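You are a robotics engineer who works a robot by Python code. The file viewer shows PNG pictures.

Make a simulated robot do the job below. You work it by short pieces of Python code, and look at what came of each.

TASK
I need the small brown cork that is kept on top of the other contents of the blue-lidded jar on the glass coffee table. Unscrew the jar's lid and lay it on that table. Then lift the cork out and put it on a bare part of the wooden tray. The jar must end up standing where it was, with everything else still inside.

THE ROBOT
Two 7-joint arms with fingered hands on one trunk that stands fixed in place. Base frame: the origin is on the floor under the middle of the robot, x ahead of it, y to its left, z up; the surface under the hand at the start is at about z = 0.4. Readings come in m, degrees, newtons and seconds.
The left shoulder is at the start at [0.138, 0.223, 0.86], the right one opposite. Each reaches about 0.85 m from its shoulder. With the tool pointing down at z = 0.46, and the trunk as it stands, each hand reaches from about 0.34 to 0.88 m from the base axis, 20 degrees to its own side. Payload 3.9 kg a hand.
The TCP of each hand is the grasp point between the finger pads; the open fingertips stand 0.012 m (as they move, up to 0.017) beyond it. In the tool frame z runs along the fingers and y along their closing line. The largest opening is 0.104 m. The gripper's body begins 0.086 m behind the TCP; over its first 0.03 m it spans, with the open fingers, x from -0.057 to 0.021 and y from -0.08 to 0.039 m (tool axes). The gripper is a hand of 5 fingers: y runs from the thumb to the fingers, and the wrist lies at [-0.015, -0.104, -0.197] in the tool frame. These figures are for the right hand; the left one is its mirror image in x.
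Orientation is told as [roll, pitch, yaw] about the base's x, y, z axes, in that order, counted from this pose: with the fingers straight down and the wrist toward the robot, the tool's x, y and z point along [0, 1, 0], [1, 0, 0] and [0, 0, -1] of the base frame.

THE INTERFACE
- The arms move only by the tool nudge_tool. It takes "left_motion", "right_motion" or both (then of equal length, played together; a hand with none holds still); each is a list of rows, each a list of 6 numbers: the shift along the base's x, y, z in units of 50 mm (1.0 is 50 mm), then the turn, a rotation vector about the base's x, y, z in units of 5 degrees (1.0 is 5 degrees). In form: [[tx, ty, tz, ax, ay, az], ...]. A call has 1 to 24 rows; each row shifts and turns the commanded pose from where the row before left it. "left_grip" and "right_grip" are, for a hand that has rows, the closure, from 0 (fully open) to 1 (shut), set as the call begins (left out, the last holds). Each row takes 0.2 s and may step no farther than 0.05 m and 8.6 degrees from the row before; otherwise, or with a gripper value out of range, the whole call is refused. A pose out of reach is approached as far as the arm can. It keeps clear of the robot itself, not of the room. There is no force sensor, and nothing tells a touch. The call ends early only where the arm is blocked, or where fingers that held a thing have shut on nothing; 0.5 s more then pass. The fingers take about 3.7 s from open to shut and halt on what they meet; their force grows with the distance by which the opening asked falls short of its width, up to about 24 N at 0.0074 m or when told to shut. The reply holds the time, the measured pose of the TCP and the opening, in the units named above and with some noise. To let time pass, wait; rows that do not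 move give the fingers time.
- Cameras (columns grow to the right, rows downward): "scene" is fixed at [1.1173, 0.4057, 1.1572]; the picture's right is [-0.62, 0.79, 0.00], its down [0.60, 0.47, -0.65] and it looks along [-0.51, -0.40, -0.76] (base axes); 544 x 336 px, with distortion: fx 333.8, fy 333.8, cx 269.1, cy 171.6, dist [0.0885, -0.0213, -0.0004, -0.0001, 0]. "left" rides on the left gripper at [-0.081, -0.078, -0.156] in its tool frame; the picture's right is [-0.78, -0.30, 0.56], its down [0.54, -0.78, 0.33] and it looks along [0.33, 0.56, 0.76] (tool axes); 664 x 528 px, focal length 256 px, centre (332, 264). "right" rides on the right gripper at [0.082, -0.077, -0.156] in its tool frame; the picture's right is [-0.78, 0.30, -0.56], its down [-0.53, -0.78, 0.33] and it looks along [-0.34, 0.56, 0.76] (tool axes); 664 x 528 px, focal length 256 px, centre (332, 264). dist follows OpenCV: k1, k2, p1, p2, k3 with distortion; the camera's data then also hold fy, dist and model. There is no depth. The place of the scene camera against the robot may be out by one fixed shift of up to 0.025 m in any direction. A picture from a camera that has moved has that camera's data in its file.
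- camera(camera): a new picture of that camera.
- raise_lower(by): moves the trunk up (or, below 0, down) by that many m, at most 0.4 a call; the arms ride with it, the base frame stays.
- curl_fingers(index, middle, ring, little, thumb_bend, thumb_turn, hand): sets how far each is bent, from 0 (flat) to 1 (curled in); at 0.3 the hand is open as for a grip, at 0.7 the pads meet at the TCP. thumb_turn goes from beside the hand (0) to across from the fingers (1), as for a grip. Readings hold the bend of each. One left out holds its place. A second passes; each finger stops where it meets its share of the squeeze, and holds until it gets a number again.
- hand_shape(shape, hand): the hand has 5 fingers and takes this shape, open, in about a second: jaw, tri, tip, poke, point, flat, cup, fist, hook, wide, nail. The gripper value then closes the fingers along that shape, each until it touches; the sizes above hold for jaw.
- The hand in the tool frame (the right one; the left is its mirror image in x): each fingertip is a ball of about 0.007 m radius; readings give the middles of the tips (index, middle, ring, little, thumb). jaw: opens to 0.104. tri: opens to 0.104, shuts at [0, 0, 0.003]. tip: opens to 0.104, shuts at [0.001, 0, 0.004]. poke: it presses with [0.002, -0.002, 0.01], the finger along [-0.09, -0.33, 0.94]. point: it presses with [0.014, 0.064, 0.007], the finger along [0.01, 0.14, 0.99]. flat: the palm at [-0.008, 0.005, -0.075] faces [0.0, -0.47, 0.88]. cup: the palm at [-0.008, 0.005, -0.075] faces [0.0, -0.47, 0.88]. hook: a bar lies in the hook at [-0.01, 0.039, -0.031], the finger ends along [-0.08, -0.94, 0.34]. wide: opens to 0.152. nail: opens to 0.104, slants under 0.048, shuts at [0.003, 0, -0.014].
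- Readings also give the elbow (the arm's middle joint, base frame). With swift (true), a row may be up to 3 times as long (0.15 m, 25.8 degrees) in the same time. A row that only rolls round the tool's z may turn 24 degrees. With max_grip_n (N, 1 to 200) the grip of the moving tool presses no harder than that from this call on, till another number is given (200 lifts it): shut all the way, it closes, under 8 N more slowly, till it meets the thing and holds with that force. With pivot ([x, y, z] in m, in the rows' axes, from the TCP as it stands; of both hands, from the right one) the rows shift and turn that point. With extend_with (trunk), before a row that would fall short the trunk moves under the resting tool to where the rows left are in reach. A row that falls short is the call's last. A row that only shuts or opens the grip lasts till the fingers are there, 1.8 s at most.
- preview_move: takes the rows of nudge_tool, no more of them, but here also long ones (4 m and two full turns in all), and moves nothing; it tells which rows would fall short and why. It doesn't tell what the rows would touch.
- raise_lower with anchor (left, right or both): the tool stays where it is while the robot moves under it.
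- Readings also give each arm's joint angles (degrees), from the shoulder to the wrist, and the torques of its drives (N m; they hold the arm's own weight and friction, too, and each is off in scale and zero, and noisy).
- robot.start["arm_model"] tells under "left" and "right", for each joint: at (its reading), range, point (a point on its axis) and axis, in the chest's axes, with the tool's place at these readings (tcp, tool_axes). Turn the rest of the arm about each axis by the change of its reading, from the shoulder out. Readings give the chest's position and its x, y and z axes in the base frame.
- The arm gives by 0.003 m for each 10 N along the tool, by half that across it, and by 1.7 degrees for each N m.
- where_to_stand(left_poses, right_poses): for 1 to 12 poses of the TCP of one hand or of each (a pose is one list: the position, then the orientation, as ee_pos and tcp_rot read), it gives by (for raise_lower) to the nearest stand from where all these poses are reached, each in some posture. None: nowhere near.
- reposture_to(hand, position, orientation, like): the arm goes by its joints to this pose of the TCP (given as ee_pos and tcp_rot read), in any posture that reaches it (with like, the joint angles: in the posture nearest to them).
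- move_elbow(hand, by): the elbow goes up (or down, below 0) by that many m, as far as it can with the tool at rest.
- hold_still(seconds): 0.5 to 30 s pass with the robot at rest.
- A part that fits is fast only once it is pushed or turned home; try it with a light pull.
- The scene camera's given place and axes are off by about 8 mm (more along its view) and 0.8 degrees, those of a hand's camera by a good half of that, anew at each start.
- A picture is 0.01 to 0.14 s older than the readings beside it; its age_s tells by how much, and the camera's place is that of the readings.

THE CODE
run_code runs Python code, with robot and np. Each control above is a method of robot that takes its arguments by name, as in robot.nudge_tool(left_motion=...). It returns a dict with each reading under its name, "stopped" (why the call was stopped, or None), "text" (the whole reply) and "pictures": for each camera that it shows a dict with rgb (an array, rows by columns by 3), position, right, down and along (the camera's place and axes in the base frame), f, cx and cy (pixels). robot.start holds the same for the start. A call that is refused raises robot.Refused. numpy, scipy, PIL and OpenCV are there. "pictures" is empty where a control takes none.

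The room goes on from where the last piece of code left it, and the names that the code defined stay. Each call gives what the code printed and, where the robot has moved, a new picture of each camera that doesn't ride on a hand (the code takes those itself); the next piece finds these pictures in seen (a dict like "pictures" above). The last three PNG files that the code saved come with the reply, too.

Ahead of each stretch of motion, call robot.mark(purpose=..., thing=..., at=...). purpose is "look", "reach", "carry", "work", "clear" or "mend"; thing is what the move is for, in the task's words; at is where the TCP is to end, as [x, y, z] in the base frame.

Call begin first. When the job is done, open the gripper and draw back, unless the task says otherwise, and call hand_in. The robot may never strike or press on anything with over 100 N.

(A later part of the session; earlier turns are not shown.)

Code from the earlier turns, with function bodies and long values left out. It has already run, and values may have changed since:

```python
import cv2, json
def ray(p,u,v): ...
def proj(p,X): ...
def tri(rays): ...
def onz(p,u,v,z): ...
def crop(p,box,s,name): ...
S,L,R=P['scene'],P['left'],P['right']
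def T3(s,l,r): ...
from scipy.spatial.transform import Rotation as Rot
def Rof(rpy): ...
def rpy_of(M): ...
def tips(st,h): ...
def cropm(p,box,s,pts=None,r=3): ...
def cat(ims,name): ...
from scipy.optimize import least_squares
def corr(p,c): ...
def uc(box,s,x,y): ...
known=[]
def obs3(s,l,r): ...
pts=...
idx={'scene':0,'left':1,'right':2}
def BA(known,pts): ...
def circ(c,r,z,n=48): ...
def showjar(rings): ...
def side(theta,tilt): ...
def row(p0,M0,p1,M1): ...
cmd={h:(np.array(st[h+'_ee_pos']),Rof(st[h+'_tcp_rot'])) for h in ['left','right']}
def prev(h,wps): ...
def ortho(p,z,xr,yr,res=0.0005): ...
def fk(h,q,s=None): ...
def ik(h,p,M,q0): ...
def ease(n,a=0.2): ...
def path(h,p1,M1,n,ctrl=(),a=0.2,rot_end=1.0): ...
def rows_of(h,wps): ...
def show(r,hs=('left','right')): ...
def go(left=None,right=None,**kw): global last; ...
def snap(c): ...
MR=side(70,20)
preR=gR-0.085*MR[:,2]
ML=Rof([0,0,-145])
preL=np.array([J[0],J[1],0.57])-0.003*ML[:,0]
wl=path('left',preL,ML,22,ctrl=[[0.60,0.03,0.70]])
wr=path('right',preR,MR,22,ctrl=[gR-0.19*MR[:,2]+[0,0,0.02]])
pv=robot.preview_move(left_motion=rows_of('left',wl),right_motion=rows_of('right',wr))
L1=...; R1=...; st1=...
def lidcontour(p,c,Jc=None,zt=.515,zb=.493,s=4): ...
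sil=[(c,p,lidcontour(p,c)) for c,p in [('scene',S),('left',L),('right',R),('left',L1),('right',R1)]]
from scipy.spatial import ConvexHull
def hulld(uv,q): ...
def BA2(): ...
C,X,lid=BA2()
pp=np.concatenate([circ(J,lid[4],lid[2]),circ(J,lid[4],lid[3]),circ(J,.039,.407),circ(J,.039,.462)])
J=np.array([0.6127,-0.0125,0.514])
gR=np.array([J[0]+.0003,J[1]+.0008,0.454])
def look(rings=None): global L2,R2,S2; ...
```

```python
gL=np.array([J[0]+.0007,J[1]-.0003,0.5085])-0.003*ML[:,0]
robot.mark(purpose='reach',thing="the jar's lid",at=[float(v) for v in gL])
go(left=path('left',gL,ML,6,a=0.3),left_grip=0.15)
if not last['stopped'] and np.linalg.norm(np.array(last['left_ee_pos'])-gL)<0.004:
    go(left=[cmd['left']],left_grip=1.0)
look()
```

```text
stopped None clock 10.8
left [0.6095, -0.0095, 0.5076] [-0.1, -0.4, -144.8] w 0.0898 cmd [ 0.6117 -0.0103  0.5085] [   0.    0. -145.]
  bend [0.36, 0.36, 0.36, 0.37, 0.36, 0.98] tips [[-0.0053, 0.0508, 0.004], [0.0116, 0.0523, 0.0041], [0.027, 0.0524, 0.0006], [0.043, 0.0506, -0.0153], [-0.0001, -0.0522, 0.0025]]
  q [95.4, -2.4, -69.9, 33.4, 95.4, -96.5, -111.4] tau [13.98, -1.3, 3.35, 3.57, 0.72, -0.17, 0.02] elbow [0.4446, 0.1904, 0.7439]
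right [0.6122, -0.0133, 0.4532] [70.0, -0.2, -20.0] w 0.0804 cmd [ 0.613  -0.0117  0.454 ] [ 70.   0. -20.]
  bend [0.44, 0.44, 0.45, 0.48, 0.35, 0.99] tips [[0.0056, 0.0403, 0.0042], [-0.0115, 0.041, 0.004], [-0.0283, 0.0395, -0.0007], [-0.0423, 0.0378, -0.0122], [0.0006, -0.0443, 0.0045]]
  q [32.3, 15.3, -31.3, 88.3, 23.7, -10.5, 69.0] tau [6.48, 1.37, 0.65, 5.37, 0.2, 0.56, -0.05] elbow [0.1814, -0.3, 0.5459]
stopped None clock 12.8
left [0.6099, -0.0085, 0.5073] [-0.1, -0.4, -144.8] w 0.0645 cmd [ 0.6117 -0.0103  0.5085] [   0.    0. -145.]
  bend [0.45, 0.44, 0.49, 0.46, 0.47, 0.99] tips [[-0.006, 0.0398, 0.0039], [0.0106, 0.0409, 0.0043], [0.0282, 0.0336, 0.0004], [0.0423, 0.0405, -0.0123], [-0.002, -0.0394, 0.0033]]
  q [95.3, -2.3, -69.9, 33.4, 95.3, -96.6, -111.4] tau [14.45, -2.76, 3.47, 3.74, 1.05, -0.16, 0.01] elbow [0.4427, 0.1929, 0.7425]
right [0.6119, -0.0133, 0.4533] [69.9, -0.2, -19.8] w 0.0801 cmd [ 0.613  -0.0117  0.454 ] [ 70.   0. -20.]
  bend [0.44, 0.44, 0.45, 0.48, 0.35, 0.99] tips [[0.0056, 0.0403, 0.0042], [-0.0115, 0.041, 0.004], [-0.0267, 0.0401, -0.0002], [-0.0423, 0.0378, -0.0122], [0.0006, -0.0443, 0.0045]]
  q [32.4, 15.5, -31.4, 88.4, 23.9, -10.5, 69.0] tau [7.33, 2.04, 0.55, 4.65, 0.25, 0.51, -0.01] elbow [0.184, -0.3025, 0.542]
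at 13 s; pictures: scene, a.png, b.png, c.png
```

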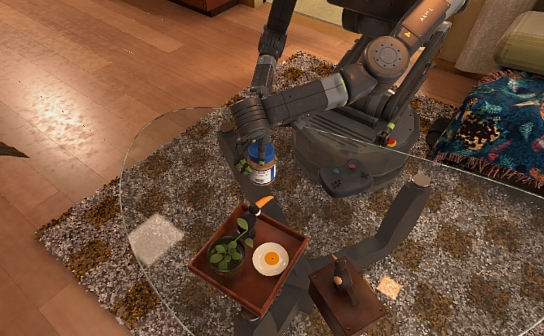

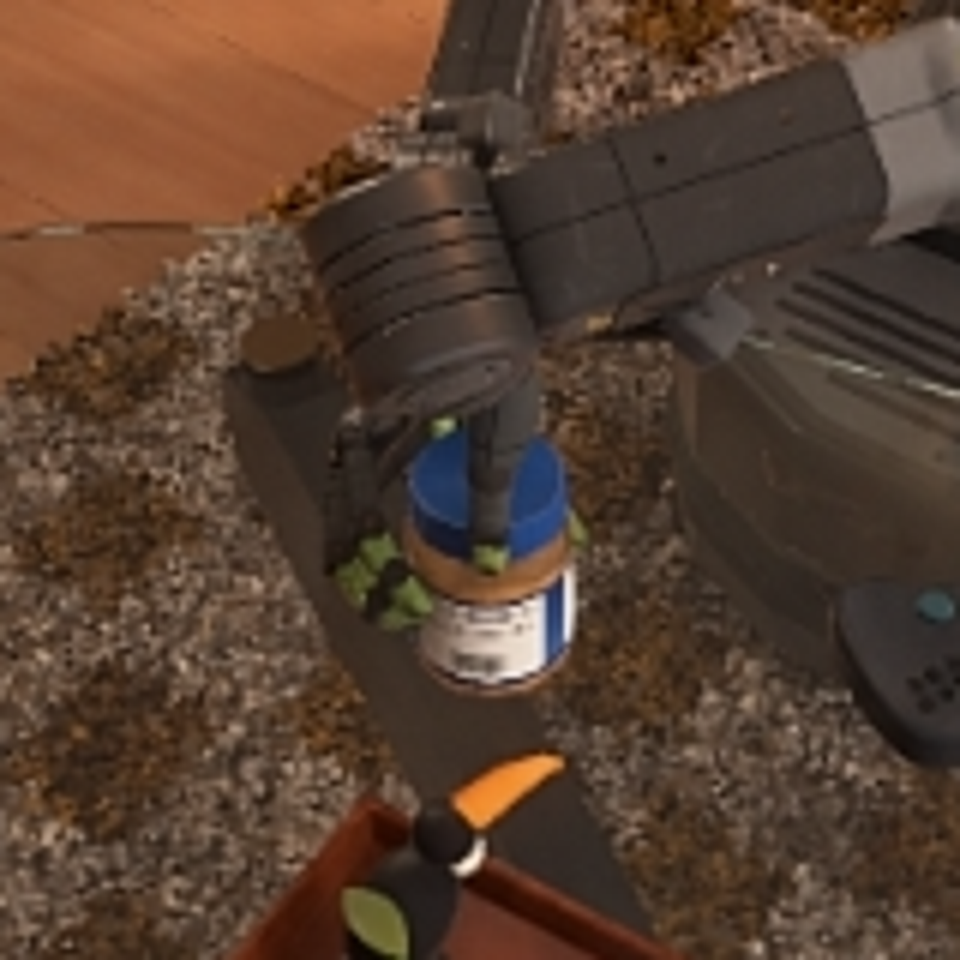

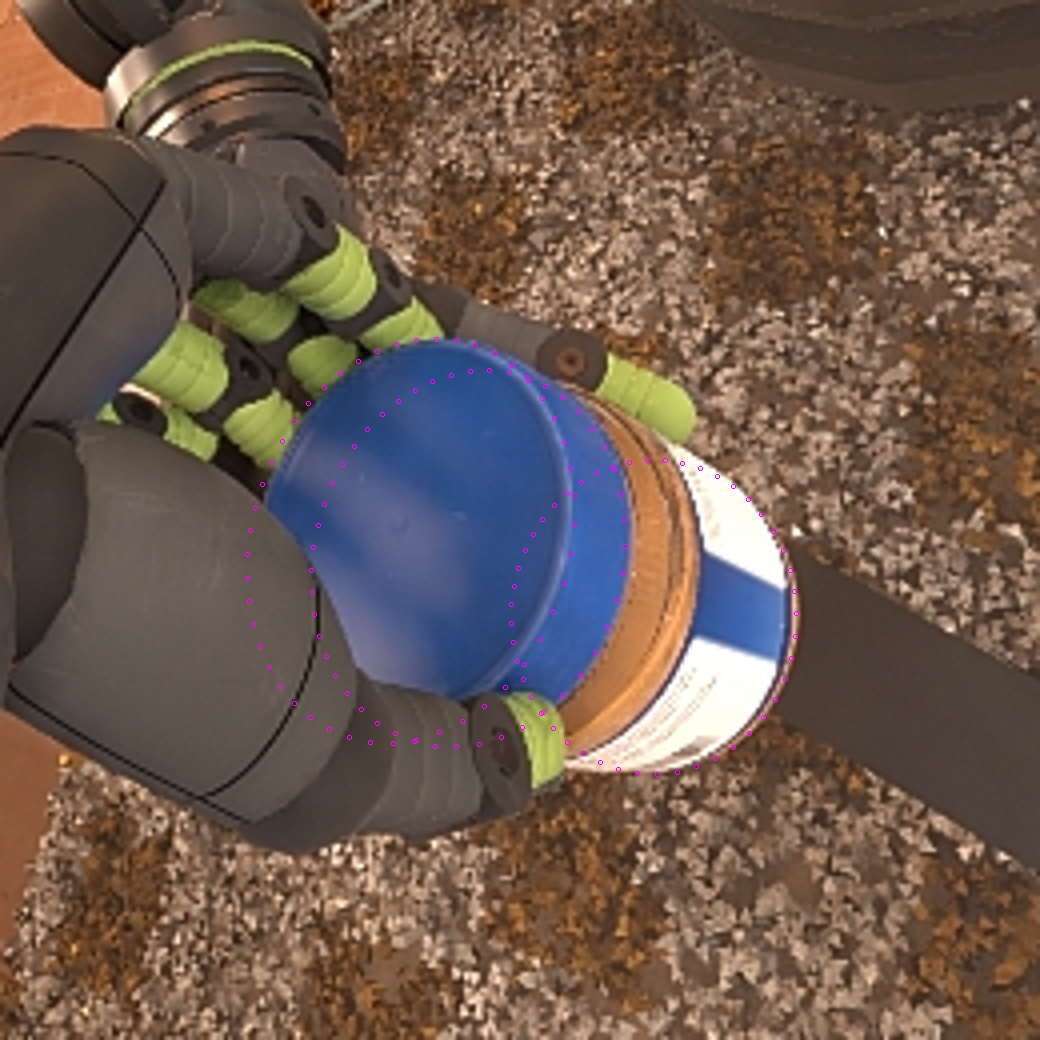

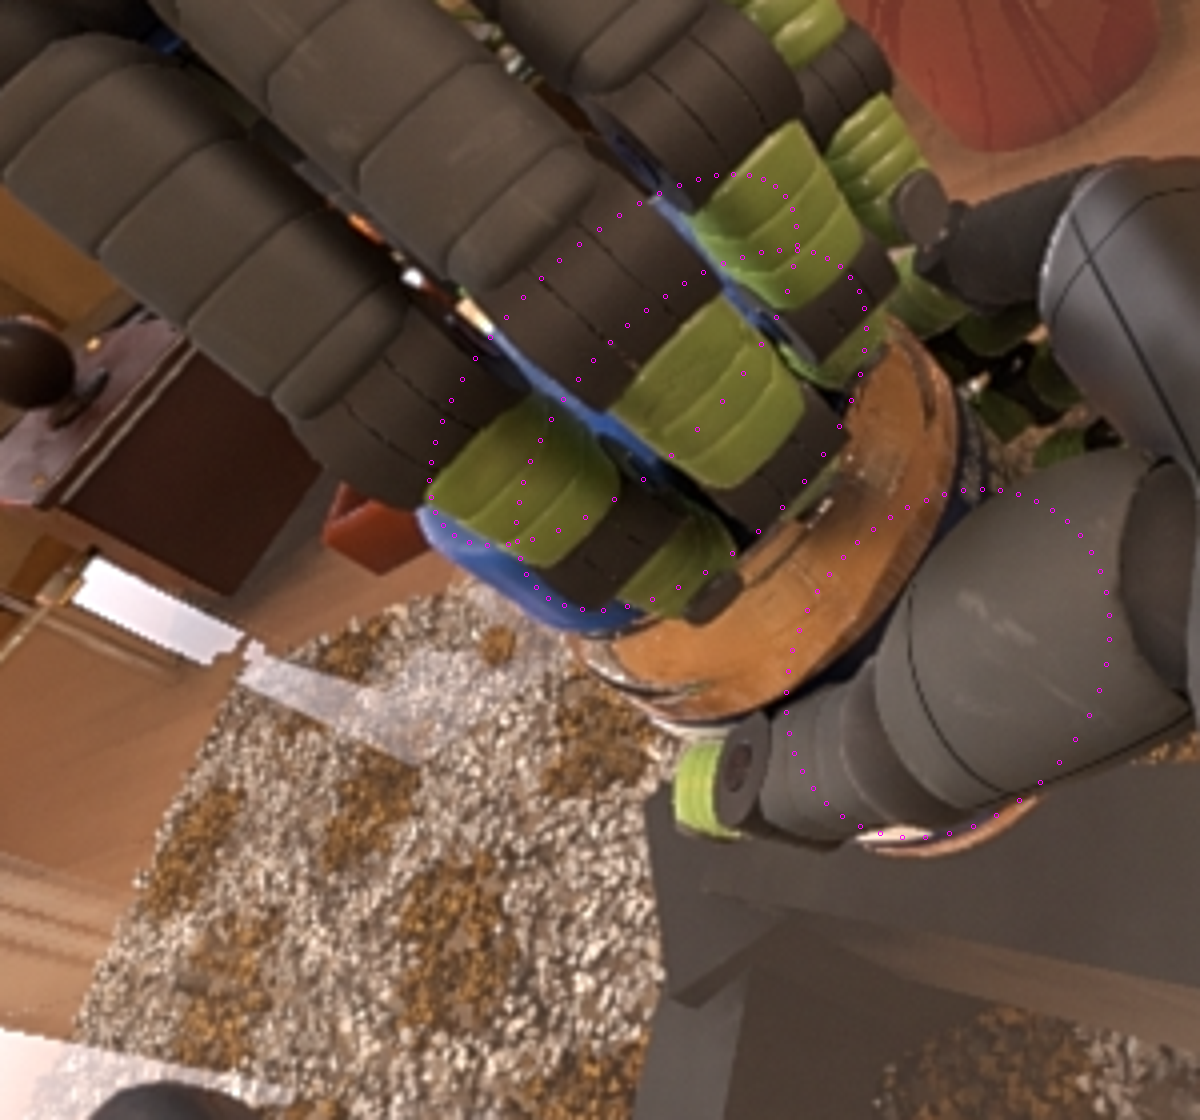

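```python
Lg,Rg,Sg=L2,R2,S2
off=np.array([0.0045,0.0003,0])
piv=cmd['left'][0]+cmd['left'][1]@off
def twist(y0,y1,n,p0,p1,a=0.15):
    w=[]
    for s in ease(n,a):
        M=Rof([0,0,y0+(y1-y0)*s]);w.append((p0+(p1-p0)*s-M@off,M))
    return w
piv1=np.array([0.6138,-0.0133,piv[2]+0.001])
w=twist(-145,-75,11,piv,piv1,a=0.25)
robot.mark(purpose='work',thing="the jar's lid",at=[float(v) for v in w[-1][0]])
go(left=w);look()
```

```text
stopped None clock 15.4
left [0.6063, -0.0126, 0.5077] [-0.2, -0.1, -75.3] w 0.0621 cmd [ 0.6094 -0.0142  0.5095] [  0.   0. -75.]
  bend [0.44, 0.45, 0.49, 0.46, 0.48, 0.99] tips [[-0.0052, 0.0398, 0.0041], [0.0121, 0.0395, 0.0037], [0.0282, 0.0336, 0.0004], [0.0429, 0.0397, -0.0114], [-0.002, -0.0394, 0.0033]]
  q [83.3, 21.7, -68.0, 82.6, 72.9, -58.8, -25.1] tau [12.7, -2.14, 6.6, 5.6, 0.46, 1.3, 0.05] elbow [0.403, 0.327, 0.69]
right [0.6128, -0.0129, 0.4542] [69.8, -0.1, -20.0] w 0.0796 cmd [ 0.613  -0.0117  0.454 ] [ 70.   0. -20.]
  bend [0.45, 0.44, 0.46, 0.48, 0.35, 0.99] tips [[0.006, 0.04, 0.0051], [-0.0115, 0.041, 0.004], [-0.0271, 0.0385, 0.0003], [-0.0423, 0.0378, -0.0122], [0.0002, -0.0448, 0.0051]]
  q [32.3, 15.6, -31.4, 88.5, 24.0, -10.7, 69.1] tau [7.25, -1.28, 0.58, 5.45, 0.2, 0.81, -0.05] elbow [0.184, -0.3025, 0.542]
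at 15 s; pictures: scene, a.png, b.png, c.png
```

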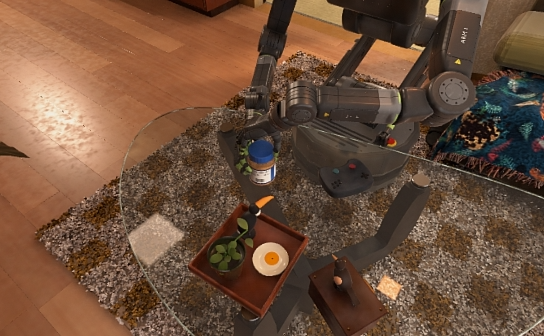

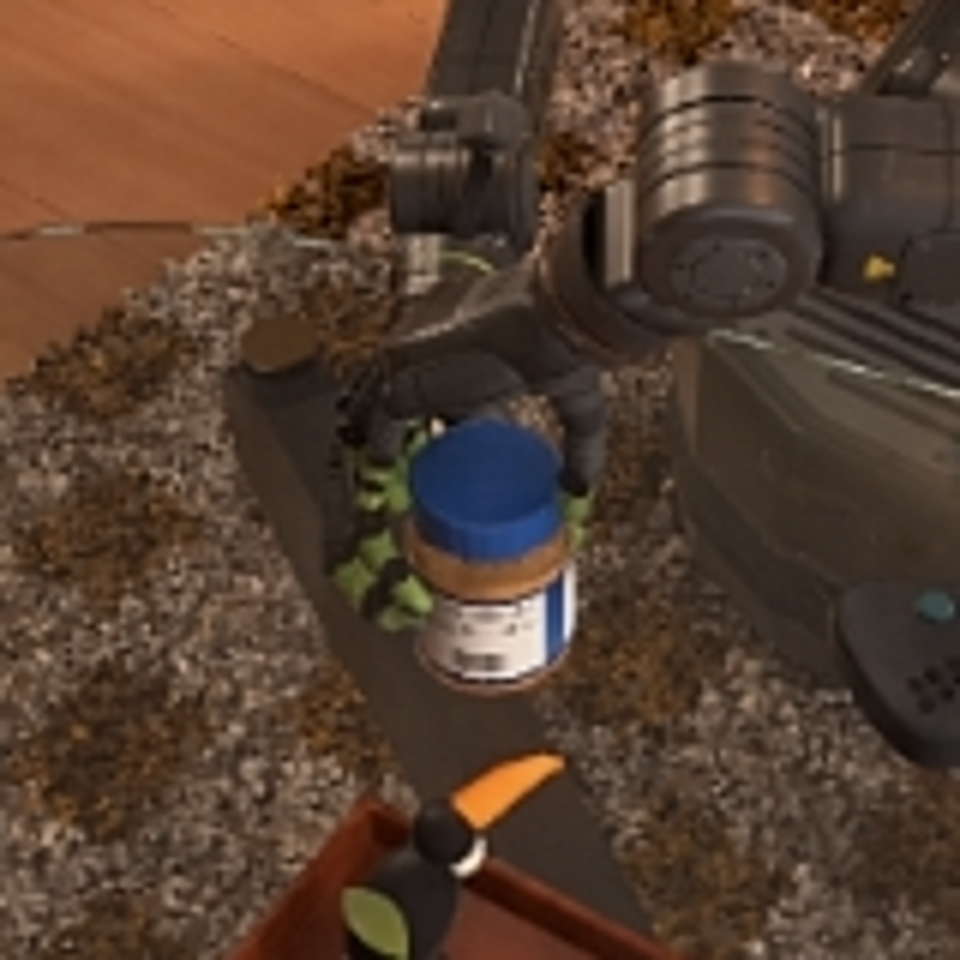

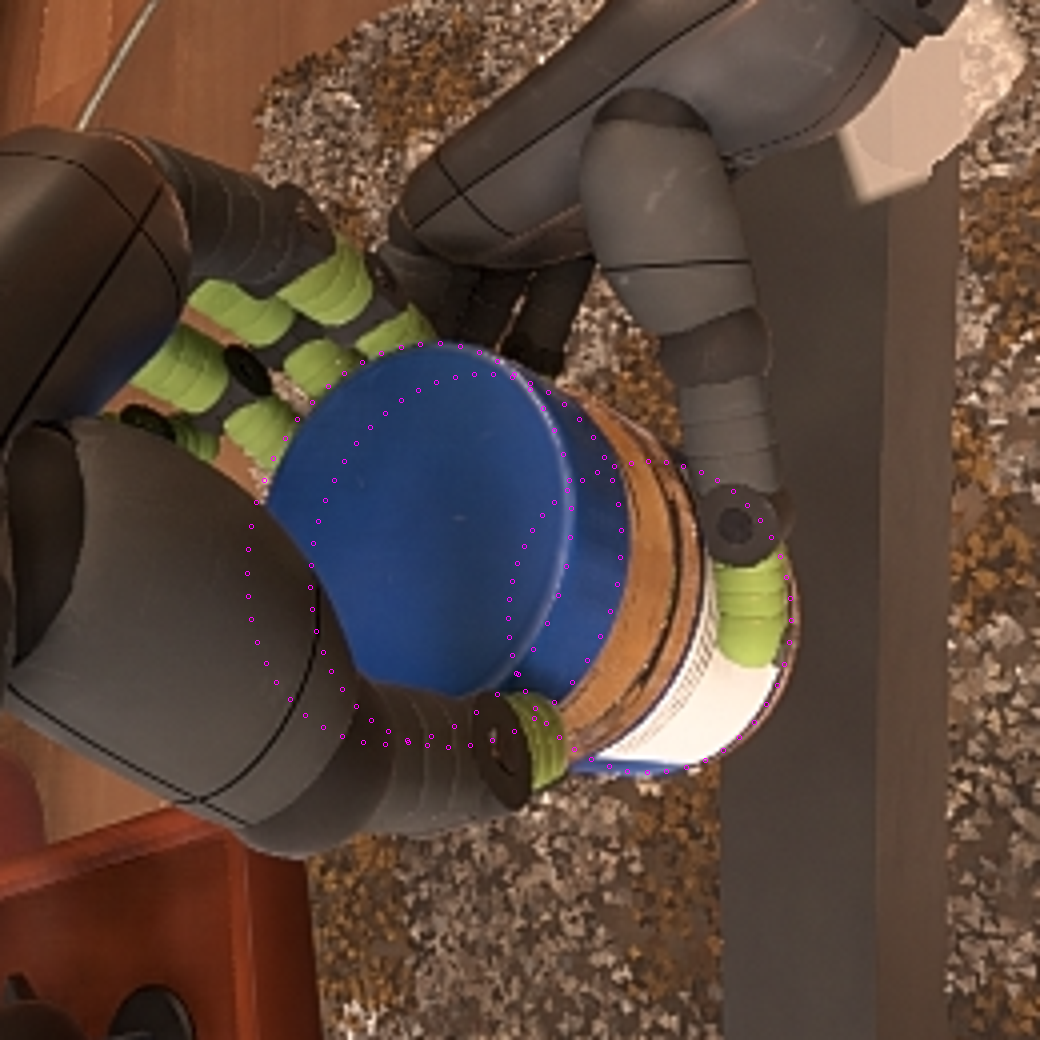

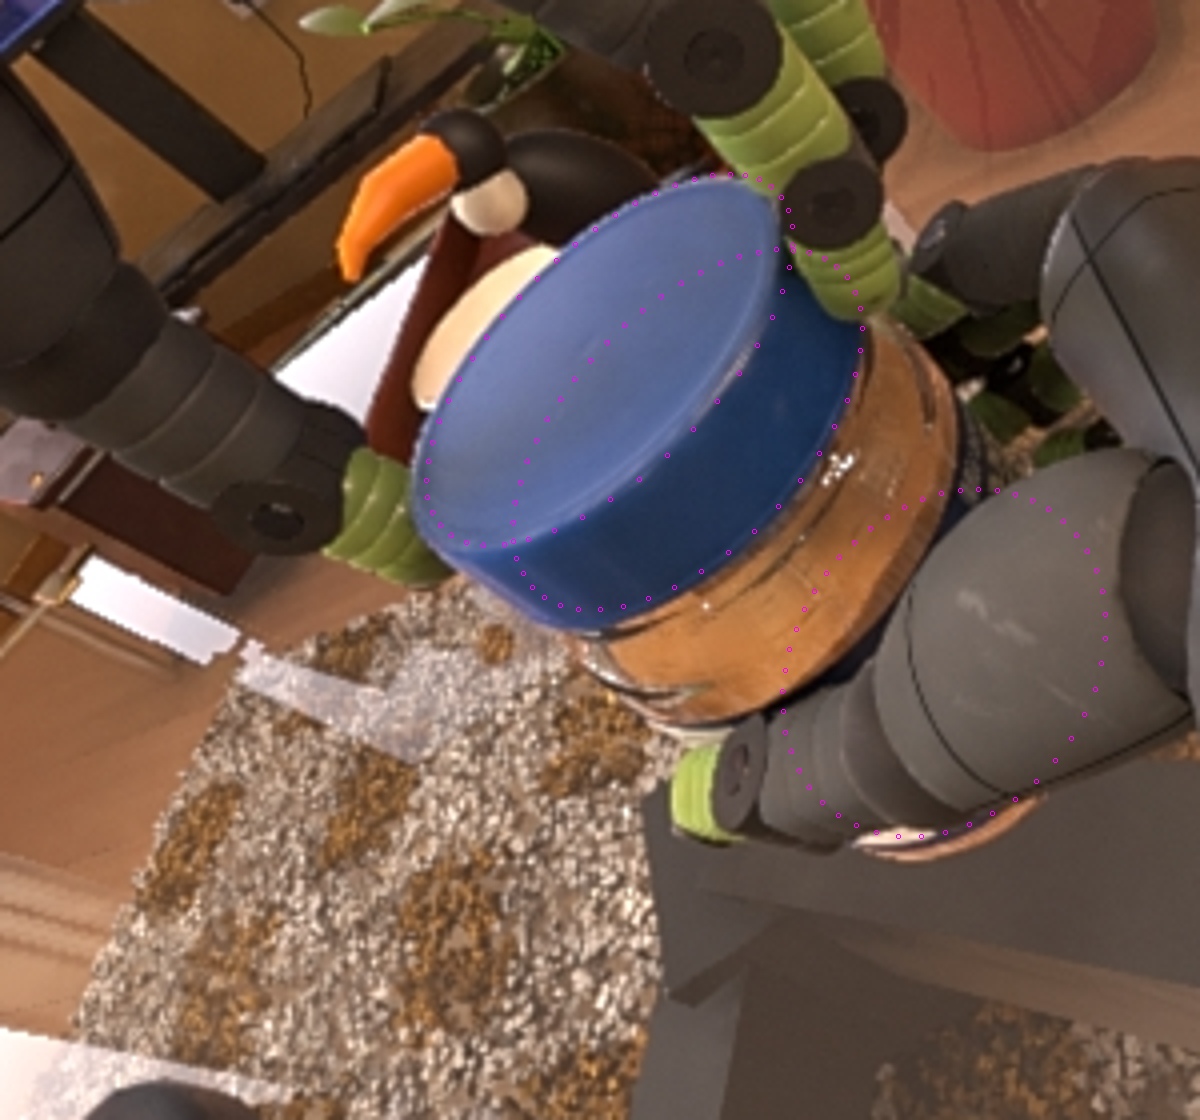

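```python
piv2=np.array([0.6132,-0.0127,piv1[2]+0.0012])
for yend in [115,110,105,95,85,75]:
    w=twist(-75,yend,24,piv1,piv2,a=0.09)
    pv=robot.preview_move(left_motion=rows_of('left',w));print(yend,pv['text'][:300])
    if 'every row is in reach' in pv['text']:break
robot.mark(purpose='work',thing="the jar's lid",at=[float(v) for v in w[-1][0]])
go(left=w);look()
```

```text
115 every row is in reach
left fingertips at the last pose, as now bent (base frame): [[0.603, 0.028, 0.507], [0.588, 0.021, 0.507], [0.576, 0.009, 0.511], [0.56, 0.008, 0.523], [0.633, -0.046, 0.508]]
stopped None clock 20.6
left [0.6145, -0.0103, 0.5101] [-0.1, -0.3, 114.7] w 0.0621 cmd [ 0.6174 -0.0111  0.5107] [  0.   0. 115.]
  bend [0.45, 0.44, 0.5, 0.46, 0.48, 0.99] tips [[-0.0053, 0.0398, 0.0034], [0.0107, 0.0404, 0.0037], [0.0268, 0.0334, 0.0004], [0.0429, 0.0397, -0.0114], [-0.002, -0.0394, 0.0033]]
  q [98.8, -21.5, -86.5, 22.8, 60.6, -113.2, 158.9] tau [14.09, -4.24, 2.12, 1.06, -0.36, -0.63, 0.07] elbow [0.4187, 0.0826, 0.767]
right [0.6131, -0.0125, 0.4541] [69.8, -0.2, -19.9] w 0.0797 cmd [ 0.613  -0.0117  0.454 ] [ 70.   0. -20.]
  bend [0.45, 0.44, 0.46, 0.48, 0.35, 0.99] tips [[0.006, 0.04, 0.0051], [-0.0115, 0.041, 0.004], [-0.0271, 0.0385, 0.0003], [-0.0423, 0.0378, -0.0122], [0.0002, -0.0448, 0.0051]]
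  q [32.4, 15.5, -31.4, 88.5, 23.9, -10.7, 69.0] tau [6.68, -0.57, 0.77, 5.67, 0.13, 0.69, -0.05] elbow [0.1833, -0.2962, 0.5427]
at 21 s; pictures: scene, a.png, b.png, c.png
```

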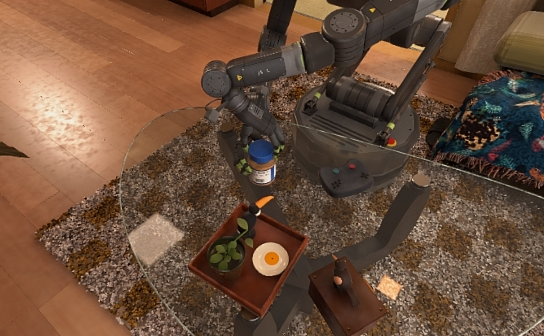

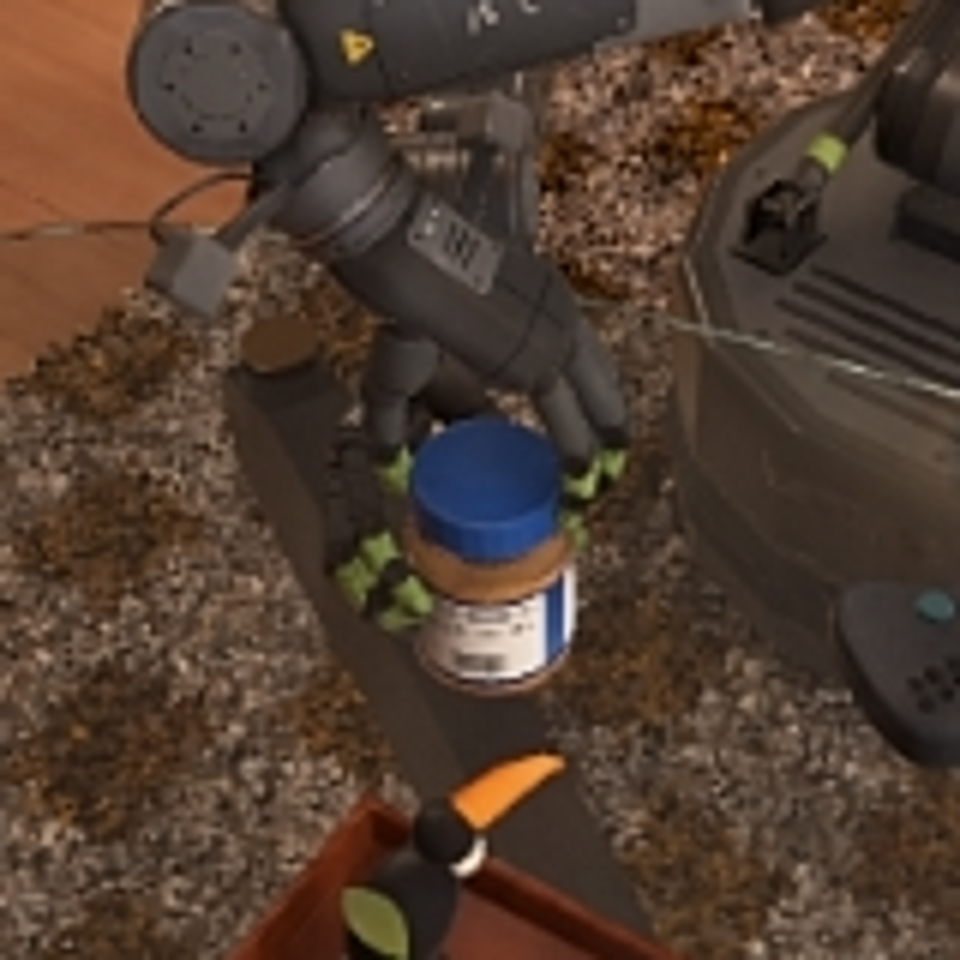

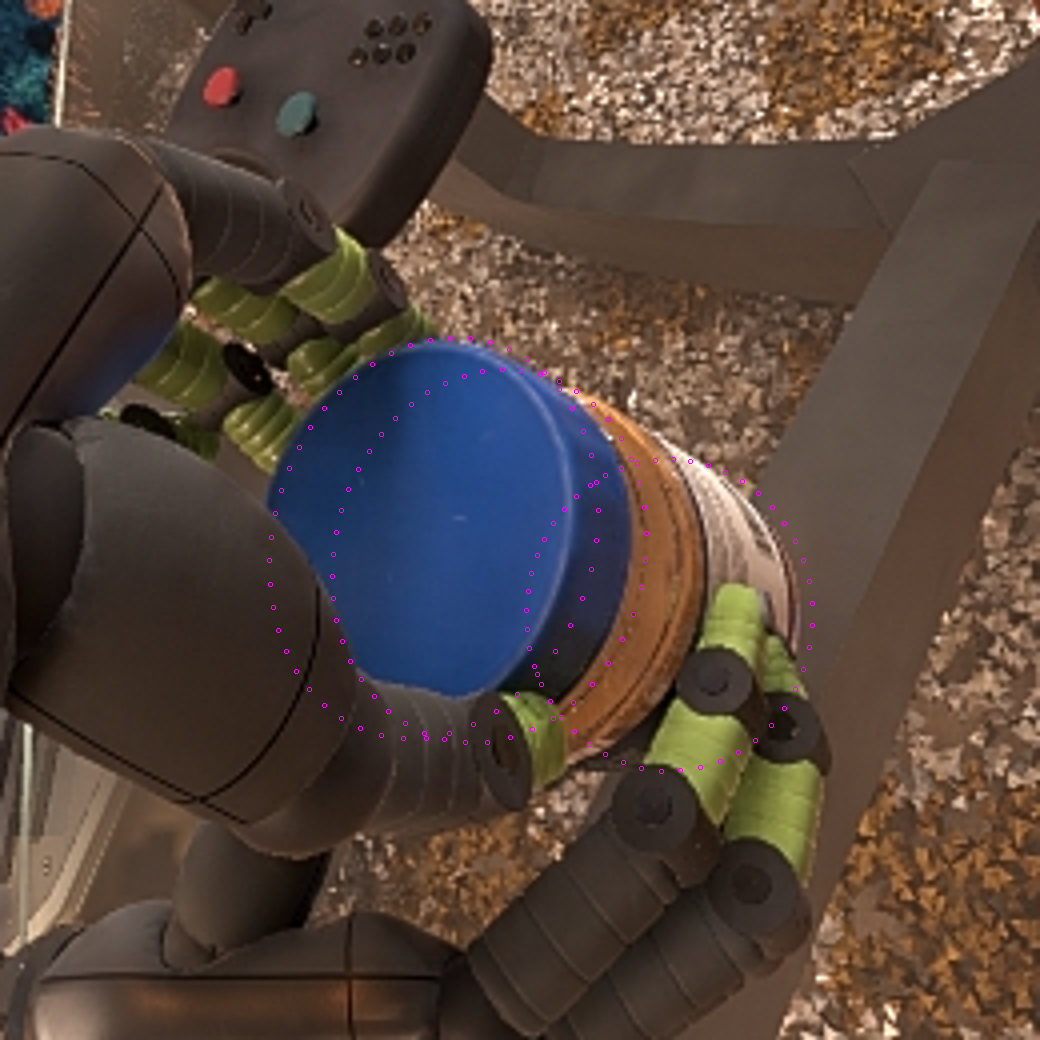

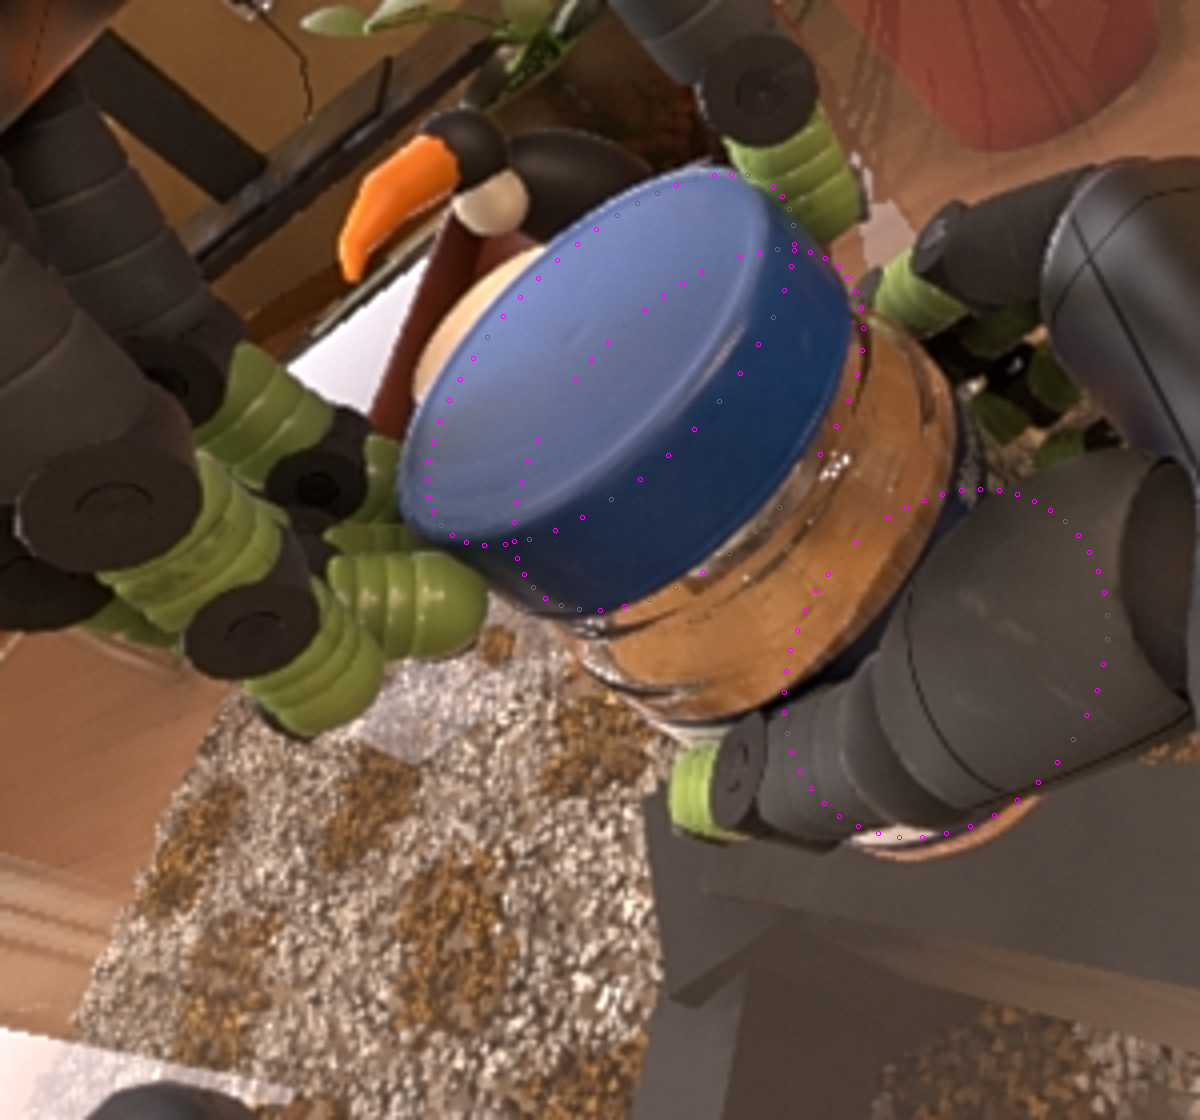

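```python
Rbefore=R2
for yend in [135,132,129,126,123,120,117]:
    w=twist(115,yend,4,piv2,piv2+[0,0,0.0005],a=0.3)
    pe,Me=w[-1];w+=[(pe+[0,0,0.002],Me),(pe+[0,0,0.004],Me)]
    pv=robot.preview_move(left_motion=rows_of('left',w));print(yend,pv['text'][:200])
    if 'every row is in reach' in pv['text']:break
robot.mark(purpose='work',thing="the jar's lid",at=[float(v) for v in w[-1][0]])
go(left=w);look()
```

```text
135 left hand would fall short: row 2, 3 (row 2: joint 2 at its end (1 is at the shoulder); short by 0.001 m and 6.0 degrees; no clear posture reaches the last pose from here; it does with the tool turned
132 every row is in reach
left fingertips at the last pose, as now bent (base frame): [[0.593, 0.025, 0.511], [0.58, 0.013, 0.511], [0.572, -0.002, 0.515], [0.557, -0.007, 0.527], [0.642, -0.038, 0.512]]
stopped None clock 22.3
left [0.6107, -0.0074, 0.5163] [-0.3, 0.3, 126.4] w 0.0616 cmd [ 0.6167 -0.0099  0.5152] [  0.   0. 132.]
  bend [0.45, 0.45, 0.5, 0.46, 0.49, 0.99] tips [[-0.0053, 0.0398, 0.0034], [0.0102, 0.0399, 0.0032], [0.0268, 0.0334, 0.0004], [0.0421, 0.0412, -0.0124], [-0.002, -0.0394, 0.0033]]
  q [100.3, -23.4, -88.4, 15.2, 68.6, -112.7, 165.4] tau [13.27, -2.61, 1.44, 0.95, -0.19, -1.38, 0.04] elbow [0.4199, 0.0756, 0.7769]
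right [0.6124, -0.0117, 0.4523] [69.9, -0.3, -19.9] w 0.0789 cmd [ 0.613  -0.0117  0.454 ] [ 70.   0. -20.]
  bend [0.45, 0.45, 0.46, 0.48, 0.35, 0.99] tips [[0.006, 0.0387, 0.0052], [-0.0108, 0.0401, 0.0042], [-0.0271, 0.0385, 0.0003], [-0.0423, 0.0378, -0.0122], [-0.0001, -0.0455, 0.0051]]
  q [32.2, 15.3, -31.4, 88.2, 23.8, -10.5, 68.9] tau [7.82, 3.27, 1.61, 4.2, 0.16, 0.82, 0.03] elbow [0.1848, -0.297, 0.5445]
at 22 s; pictures: scene, a.png, b.png, c.png
```

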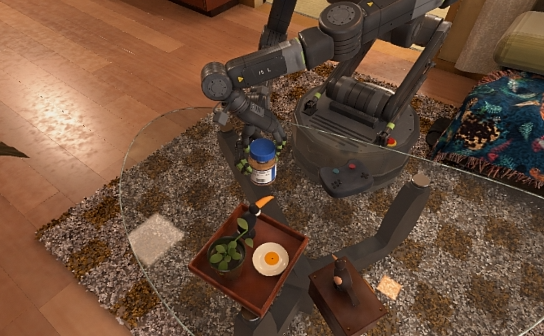

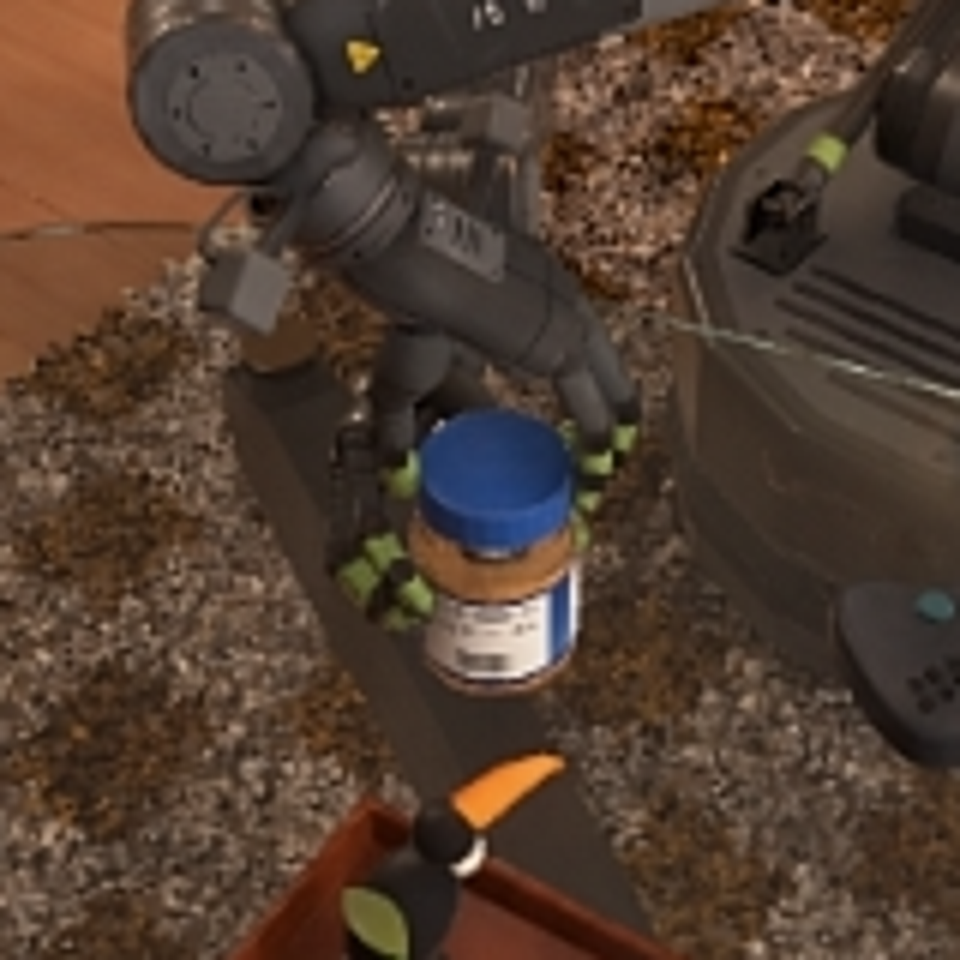

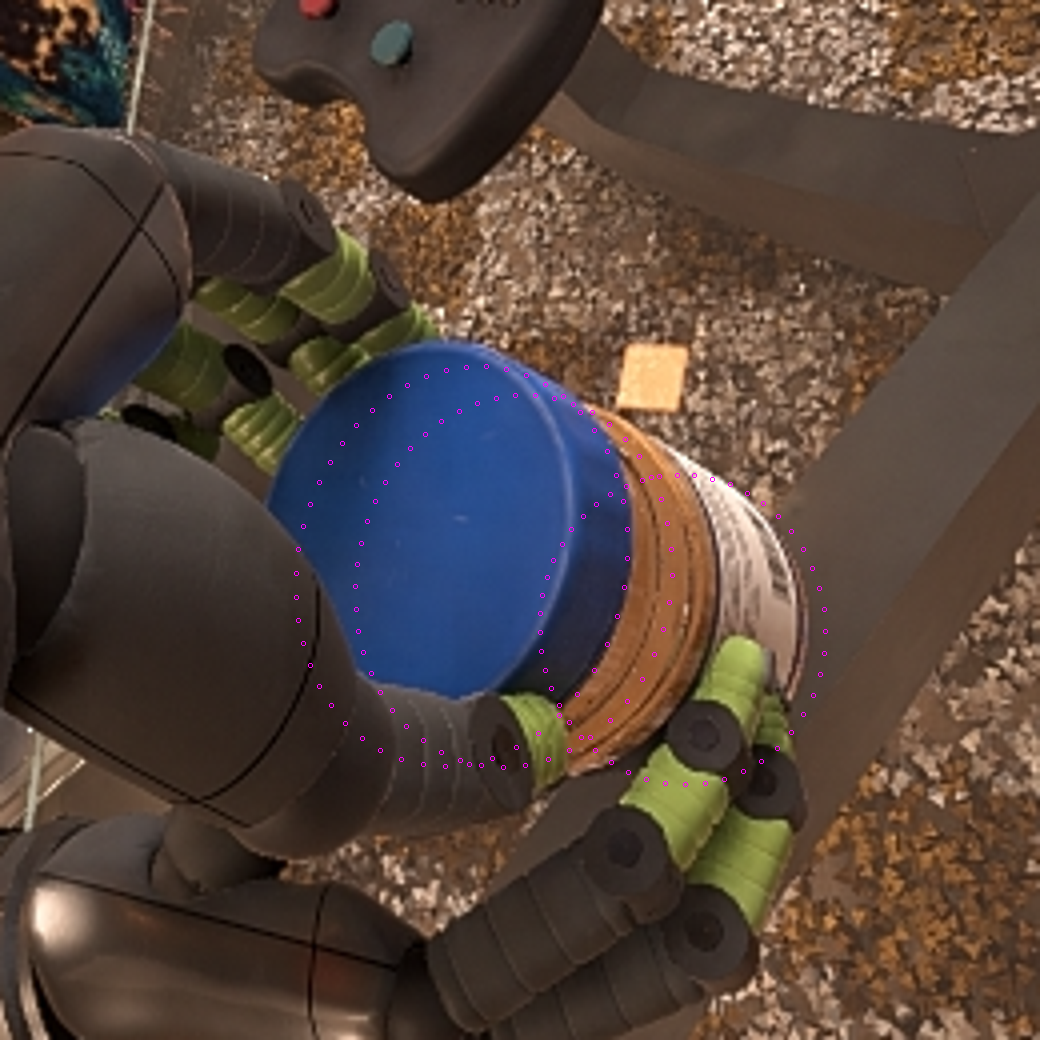

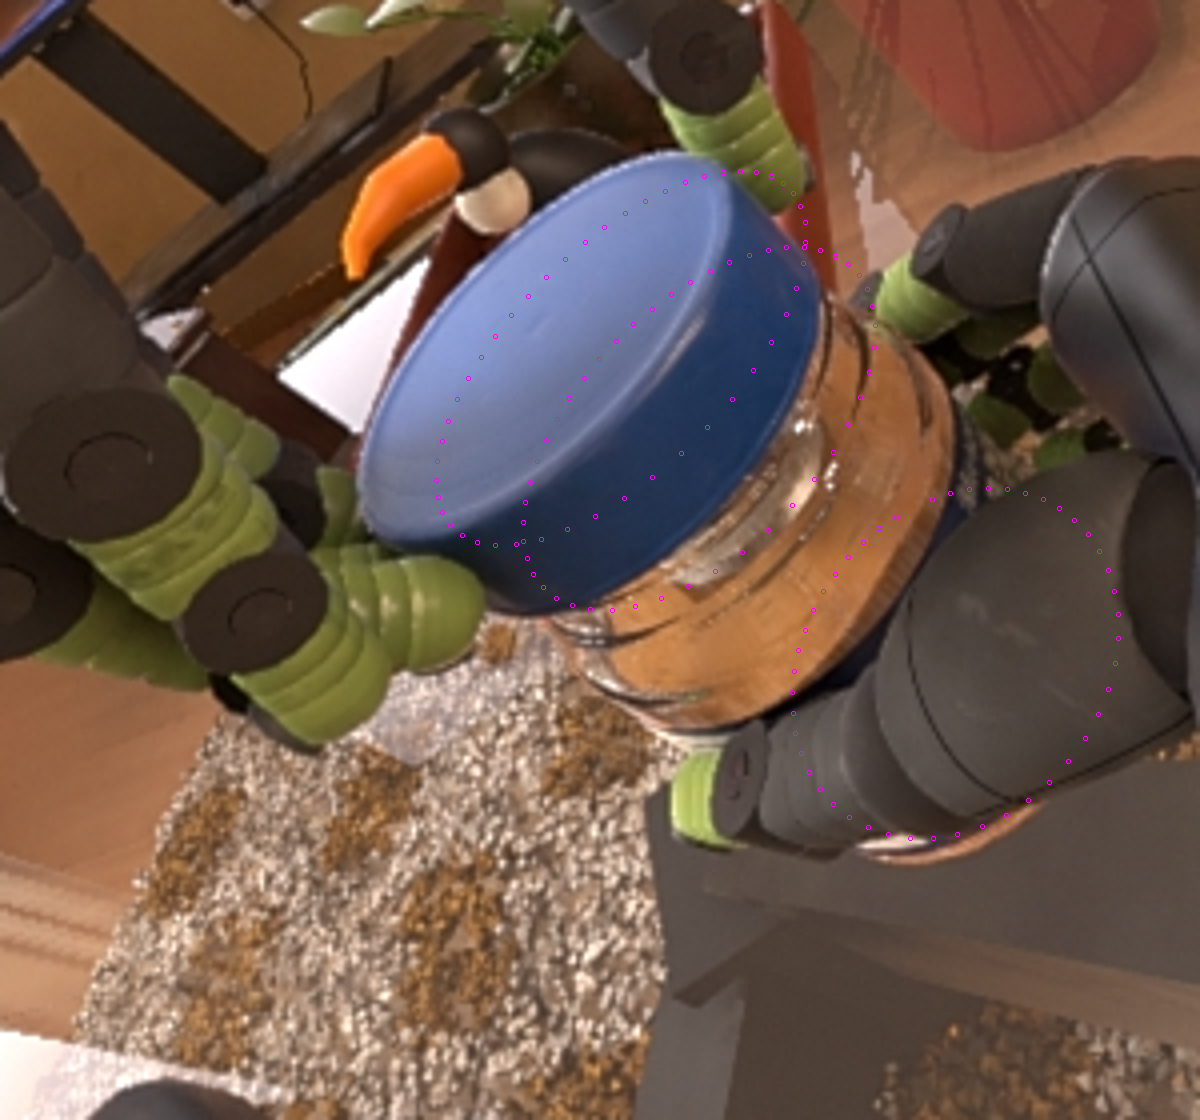

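```python
Sc,Lc,Rc=corr(S,C[0]),corr(L,C[1]),corr(R,C[2])
cat([ortho(p,0.415,(0.38,0.80),(-0.08,0.36),0.0008) for p in (Sc,Lc,corr(L1,C[1]))],'a.png')
print(robot.preview_move(left_motion=[[0,0,0.5,0,0,-4]])['text'])
t=np.array(last['left_fingertips'])
print('if cmd kept',cmd['left'][0]+[0,0,.025]+t@Rof([0,0,112]).T)
print('if reset',np.array(last['left_ee_pos'])+[0,0,.025]+t@Rof([0,0,106.4]).T)
```

```text
every row is in reach
left fingertips at the last pose, as now bent (base frame): [[0.607, 0.033, 0.537], [0.591, 0.028, 0.537], [0.577, 0.018, 0.541], [0.561, 0.019, 0.553], [0.625, -0.045, 0.538]]
if cmd kept [[ 0.6067  0.029   0.5368]
 [ 0.5923  0.0233  0.537 ]
 [ 0.5794  0.011   0.5398]
 [ 0.5623  0.0125  0.5526]
 [ 0.6334 -0.0457  0.5369]]
if reset [[ 0.6045  0.0323  0.5379]
 [ 0.5896  0.028   0.5381]
 [ 0.5756  0.0171  0.5409]
 [ 0.5587  0.0202  0.5537]
 [ 0.6237 -0.0446  0.538 ]]
at 22 s; pictures: scene, a.png
```

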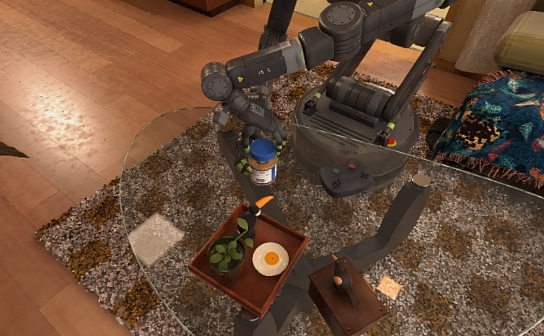

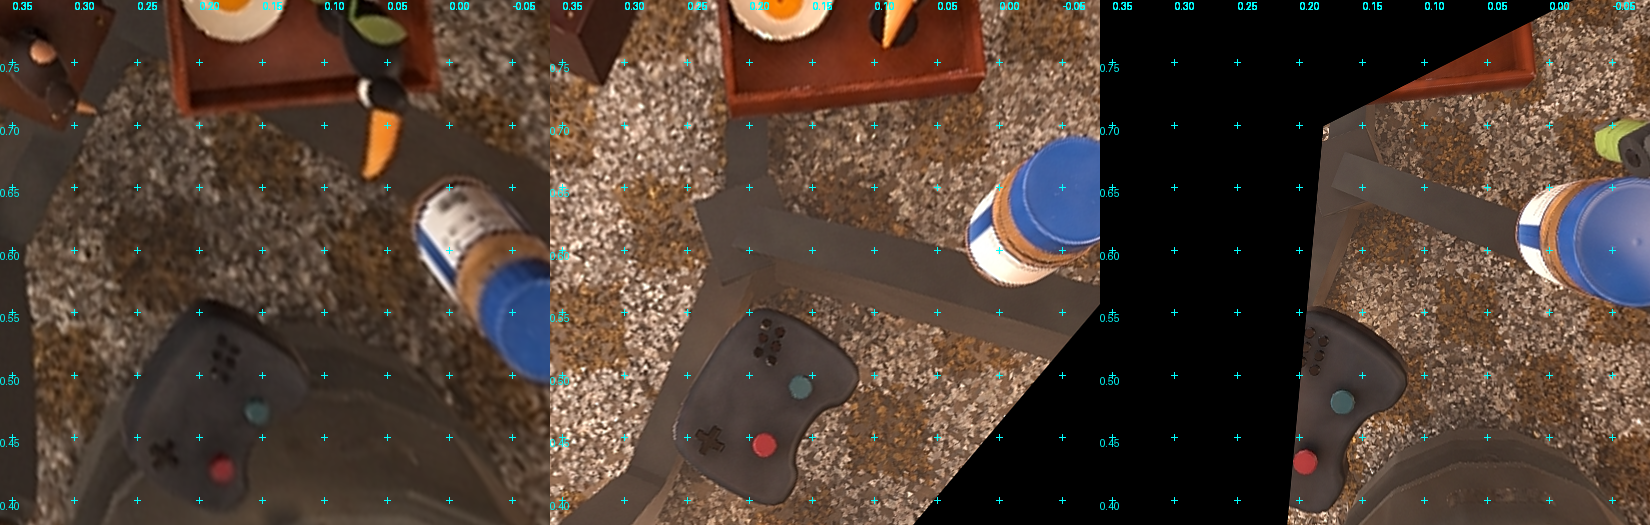

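```python
cmd['left']=(np.array([0.6124,-0.0074,0.5156]),Rof([0,0,126.5]))
p0,M0=cmd['left']
MD=Rof([0,0,10]);pD=np.array([0.626,0.136,0.423])
w=[(p0+[0.003,-0.002,0.004],Rof([0,0,123])),(p0+[0.0045,-0.003,0.012],Rof([0,0,118])),(p0+[0.005,-0.004,0.024],Rof([0,0,112])),(p0+[0.005,-0.003,0.038],Rof([0,0,105]))]
save=cmd['left'];cmd['left']=w[-1]
w+=path('left',pD,MD,18,ctrl=[[0.618,0.04,0.61],[0.626,0.15,0.58],[0.626,0.136,0.52]],a=0.12,rot_end=0.8);cmd['left']=save
for p,M in w:print(p,rpy_of(M).round()[2])
pv=robot.preview_move(left_motion=rows_of('left',w));print(pv['text'])
if 'every row is in reach' in pv['text']:
    robot.mark(purpose='carry',thing="the jar's lid",at=[0.626,0.136,0.413])
    go(left=w)
    S3,L3,R3=snap('scene'),snap('left'),snap('right');st3=last
    cropm(S3,(230,120,350,230),9).save('a.png');cropm(L3,(0,0,664,528),2).save('b.png');cropm(R3,(120,180,420,460),4).save('c.png')
```

```text
[ 0.6154 -0.0094  0.5196] 123.0
[ 0.6169 -0.0104  0.5276] 118.0
[ 0.6174 -0.0114  0.5396] 112.0
[ 0.6174 -0.0104  0.5536] 105.0
[ 0.6175 -0.0055  0.5586] 102.0
[0.6178 0.0063 0.5676] 96.0
[0.6184 0.0217 0.5752] 89.0
[0.6191 0.0378 0.5795] 82.0
[0.62   0.0539 0.5809] 74.0
[0.6209 0.0695 0.5795] 67.0
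[0.6218 0.0839 0.5757] 60.0
[0.6227 0.0969 0.5694] 53.0
[0.6235 0.1081 0.561 ] 46.0
[0.6242 0.1174 0.5506] 38.0
[0.6247 0.1247 0.5383] 31.0
[0.6252 0.1301 0.5241] 24.0
[0.6256 0.1336 0.5082] 17.0
[0.6258 0.1355 0.4907] 10.0
[0.6259 0.1363 0.4715] 10.0
[0.626  0.1362 0.4507] 10.0
[0.626  0.136  0.4319] 10.0
[0.626 0.136 0.423] 10.0
every row is in reach
left fingertips at the last pose, as now bent (base frame): [[0.666, 0.137, 0.419], [0.664, 0.153, 0.419], [0.655, 0.168, 0.423], [0.658, 0.184, 0.435], [0.587, 0.128, 0.421]]
stopped None clock 27.6
left [0.6252, 0.1353, 0.4227] [-0.1, 0.5, 10.0] w 0.0608 cmd [0.626 0.136 0.423] [ 0.  0. 10.]
  bend [0.45, 0.44, 0.49, 0.46, 0.49, 0.99] tips [[-0.0053, 0.0398, 0.0034], [0.0111, 0.0416, 0.0044], [0.0287, 0.0343, 0.0004], [0.0421, 0.0412, -0.0124], [0.0002, -0.0397, 0.003]]
  q [103.5, 28.9, -117.6, 92.8, 30.6, -59.6, 105.2] tau [11.96, 0.51, 5.29, 0.67, -0.55, -0.17, -0.08] elbow [0.423, 0.3653, 0.7809]
right [0.6126, -0.0118, 0.4525] [69.9, -0.2, -19.9] w 0.0785 cmd [ 0.613  -0.0117  0.454 ] [ 70.   0. -20.]
  bend [0.45, 0.45, 0.46, 0.48, 0.36, 0.99] tips [[0.006, 0.0387, 0.0052], [-0.011, 0.0403, 0.0039], [-0.0276, 0.0373, 0.0007], [-0.0423, 0.0378, -0.0122], [-0.0001, -0.0455, 0.0051]]
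  q [32.2, 15.3, -31.3, 88.2, 23.8, -10.5, 68.9] tau [7.82, 1.28, 1.6, 5.28, 0.21, 0.73, 0.03] elbow [0.1824, -0.2996, 0.5428]
at 28 s; pictures: scene, a.png, b.png, c.png
```

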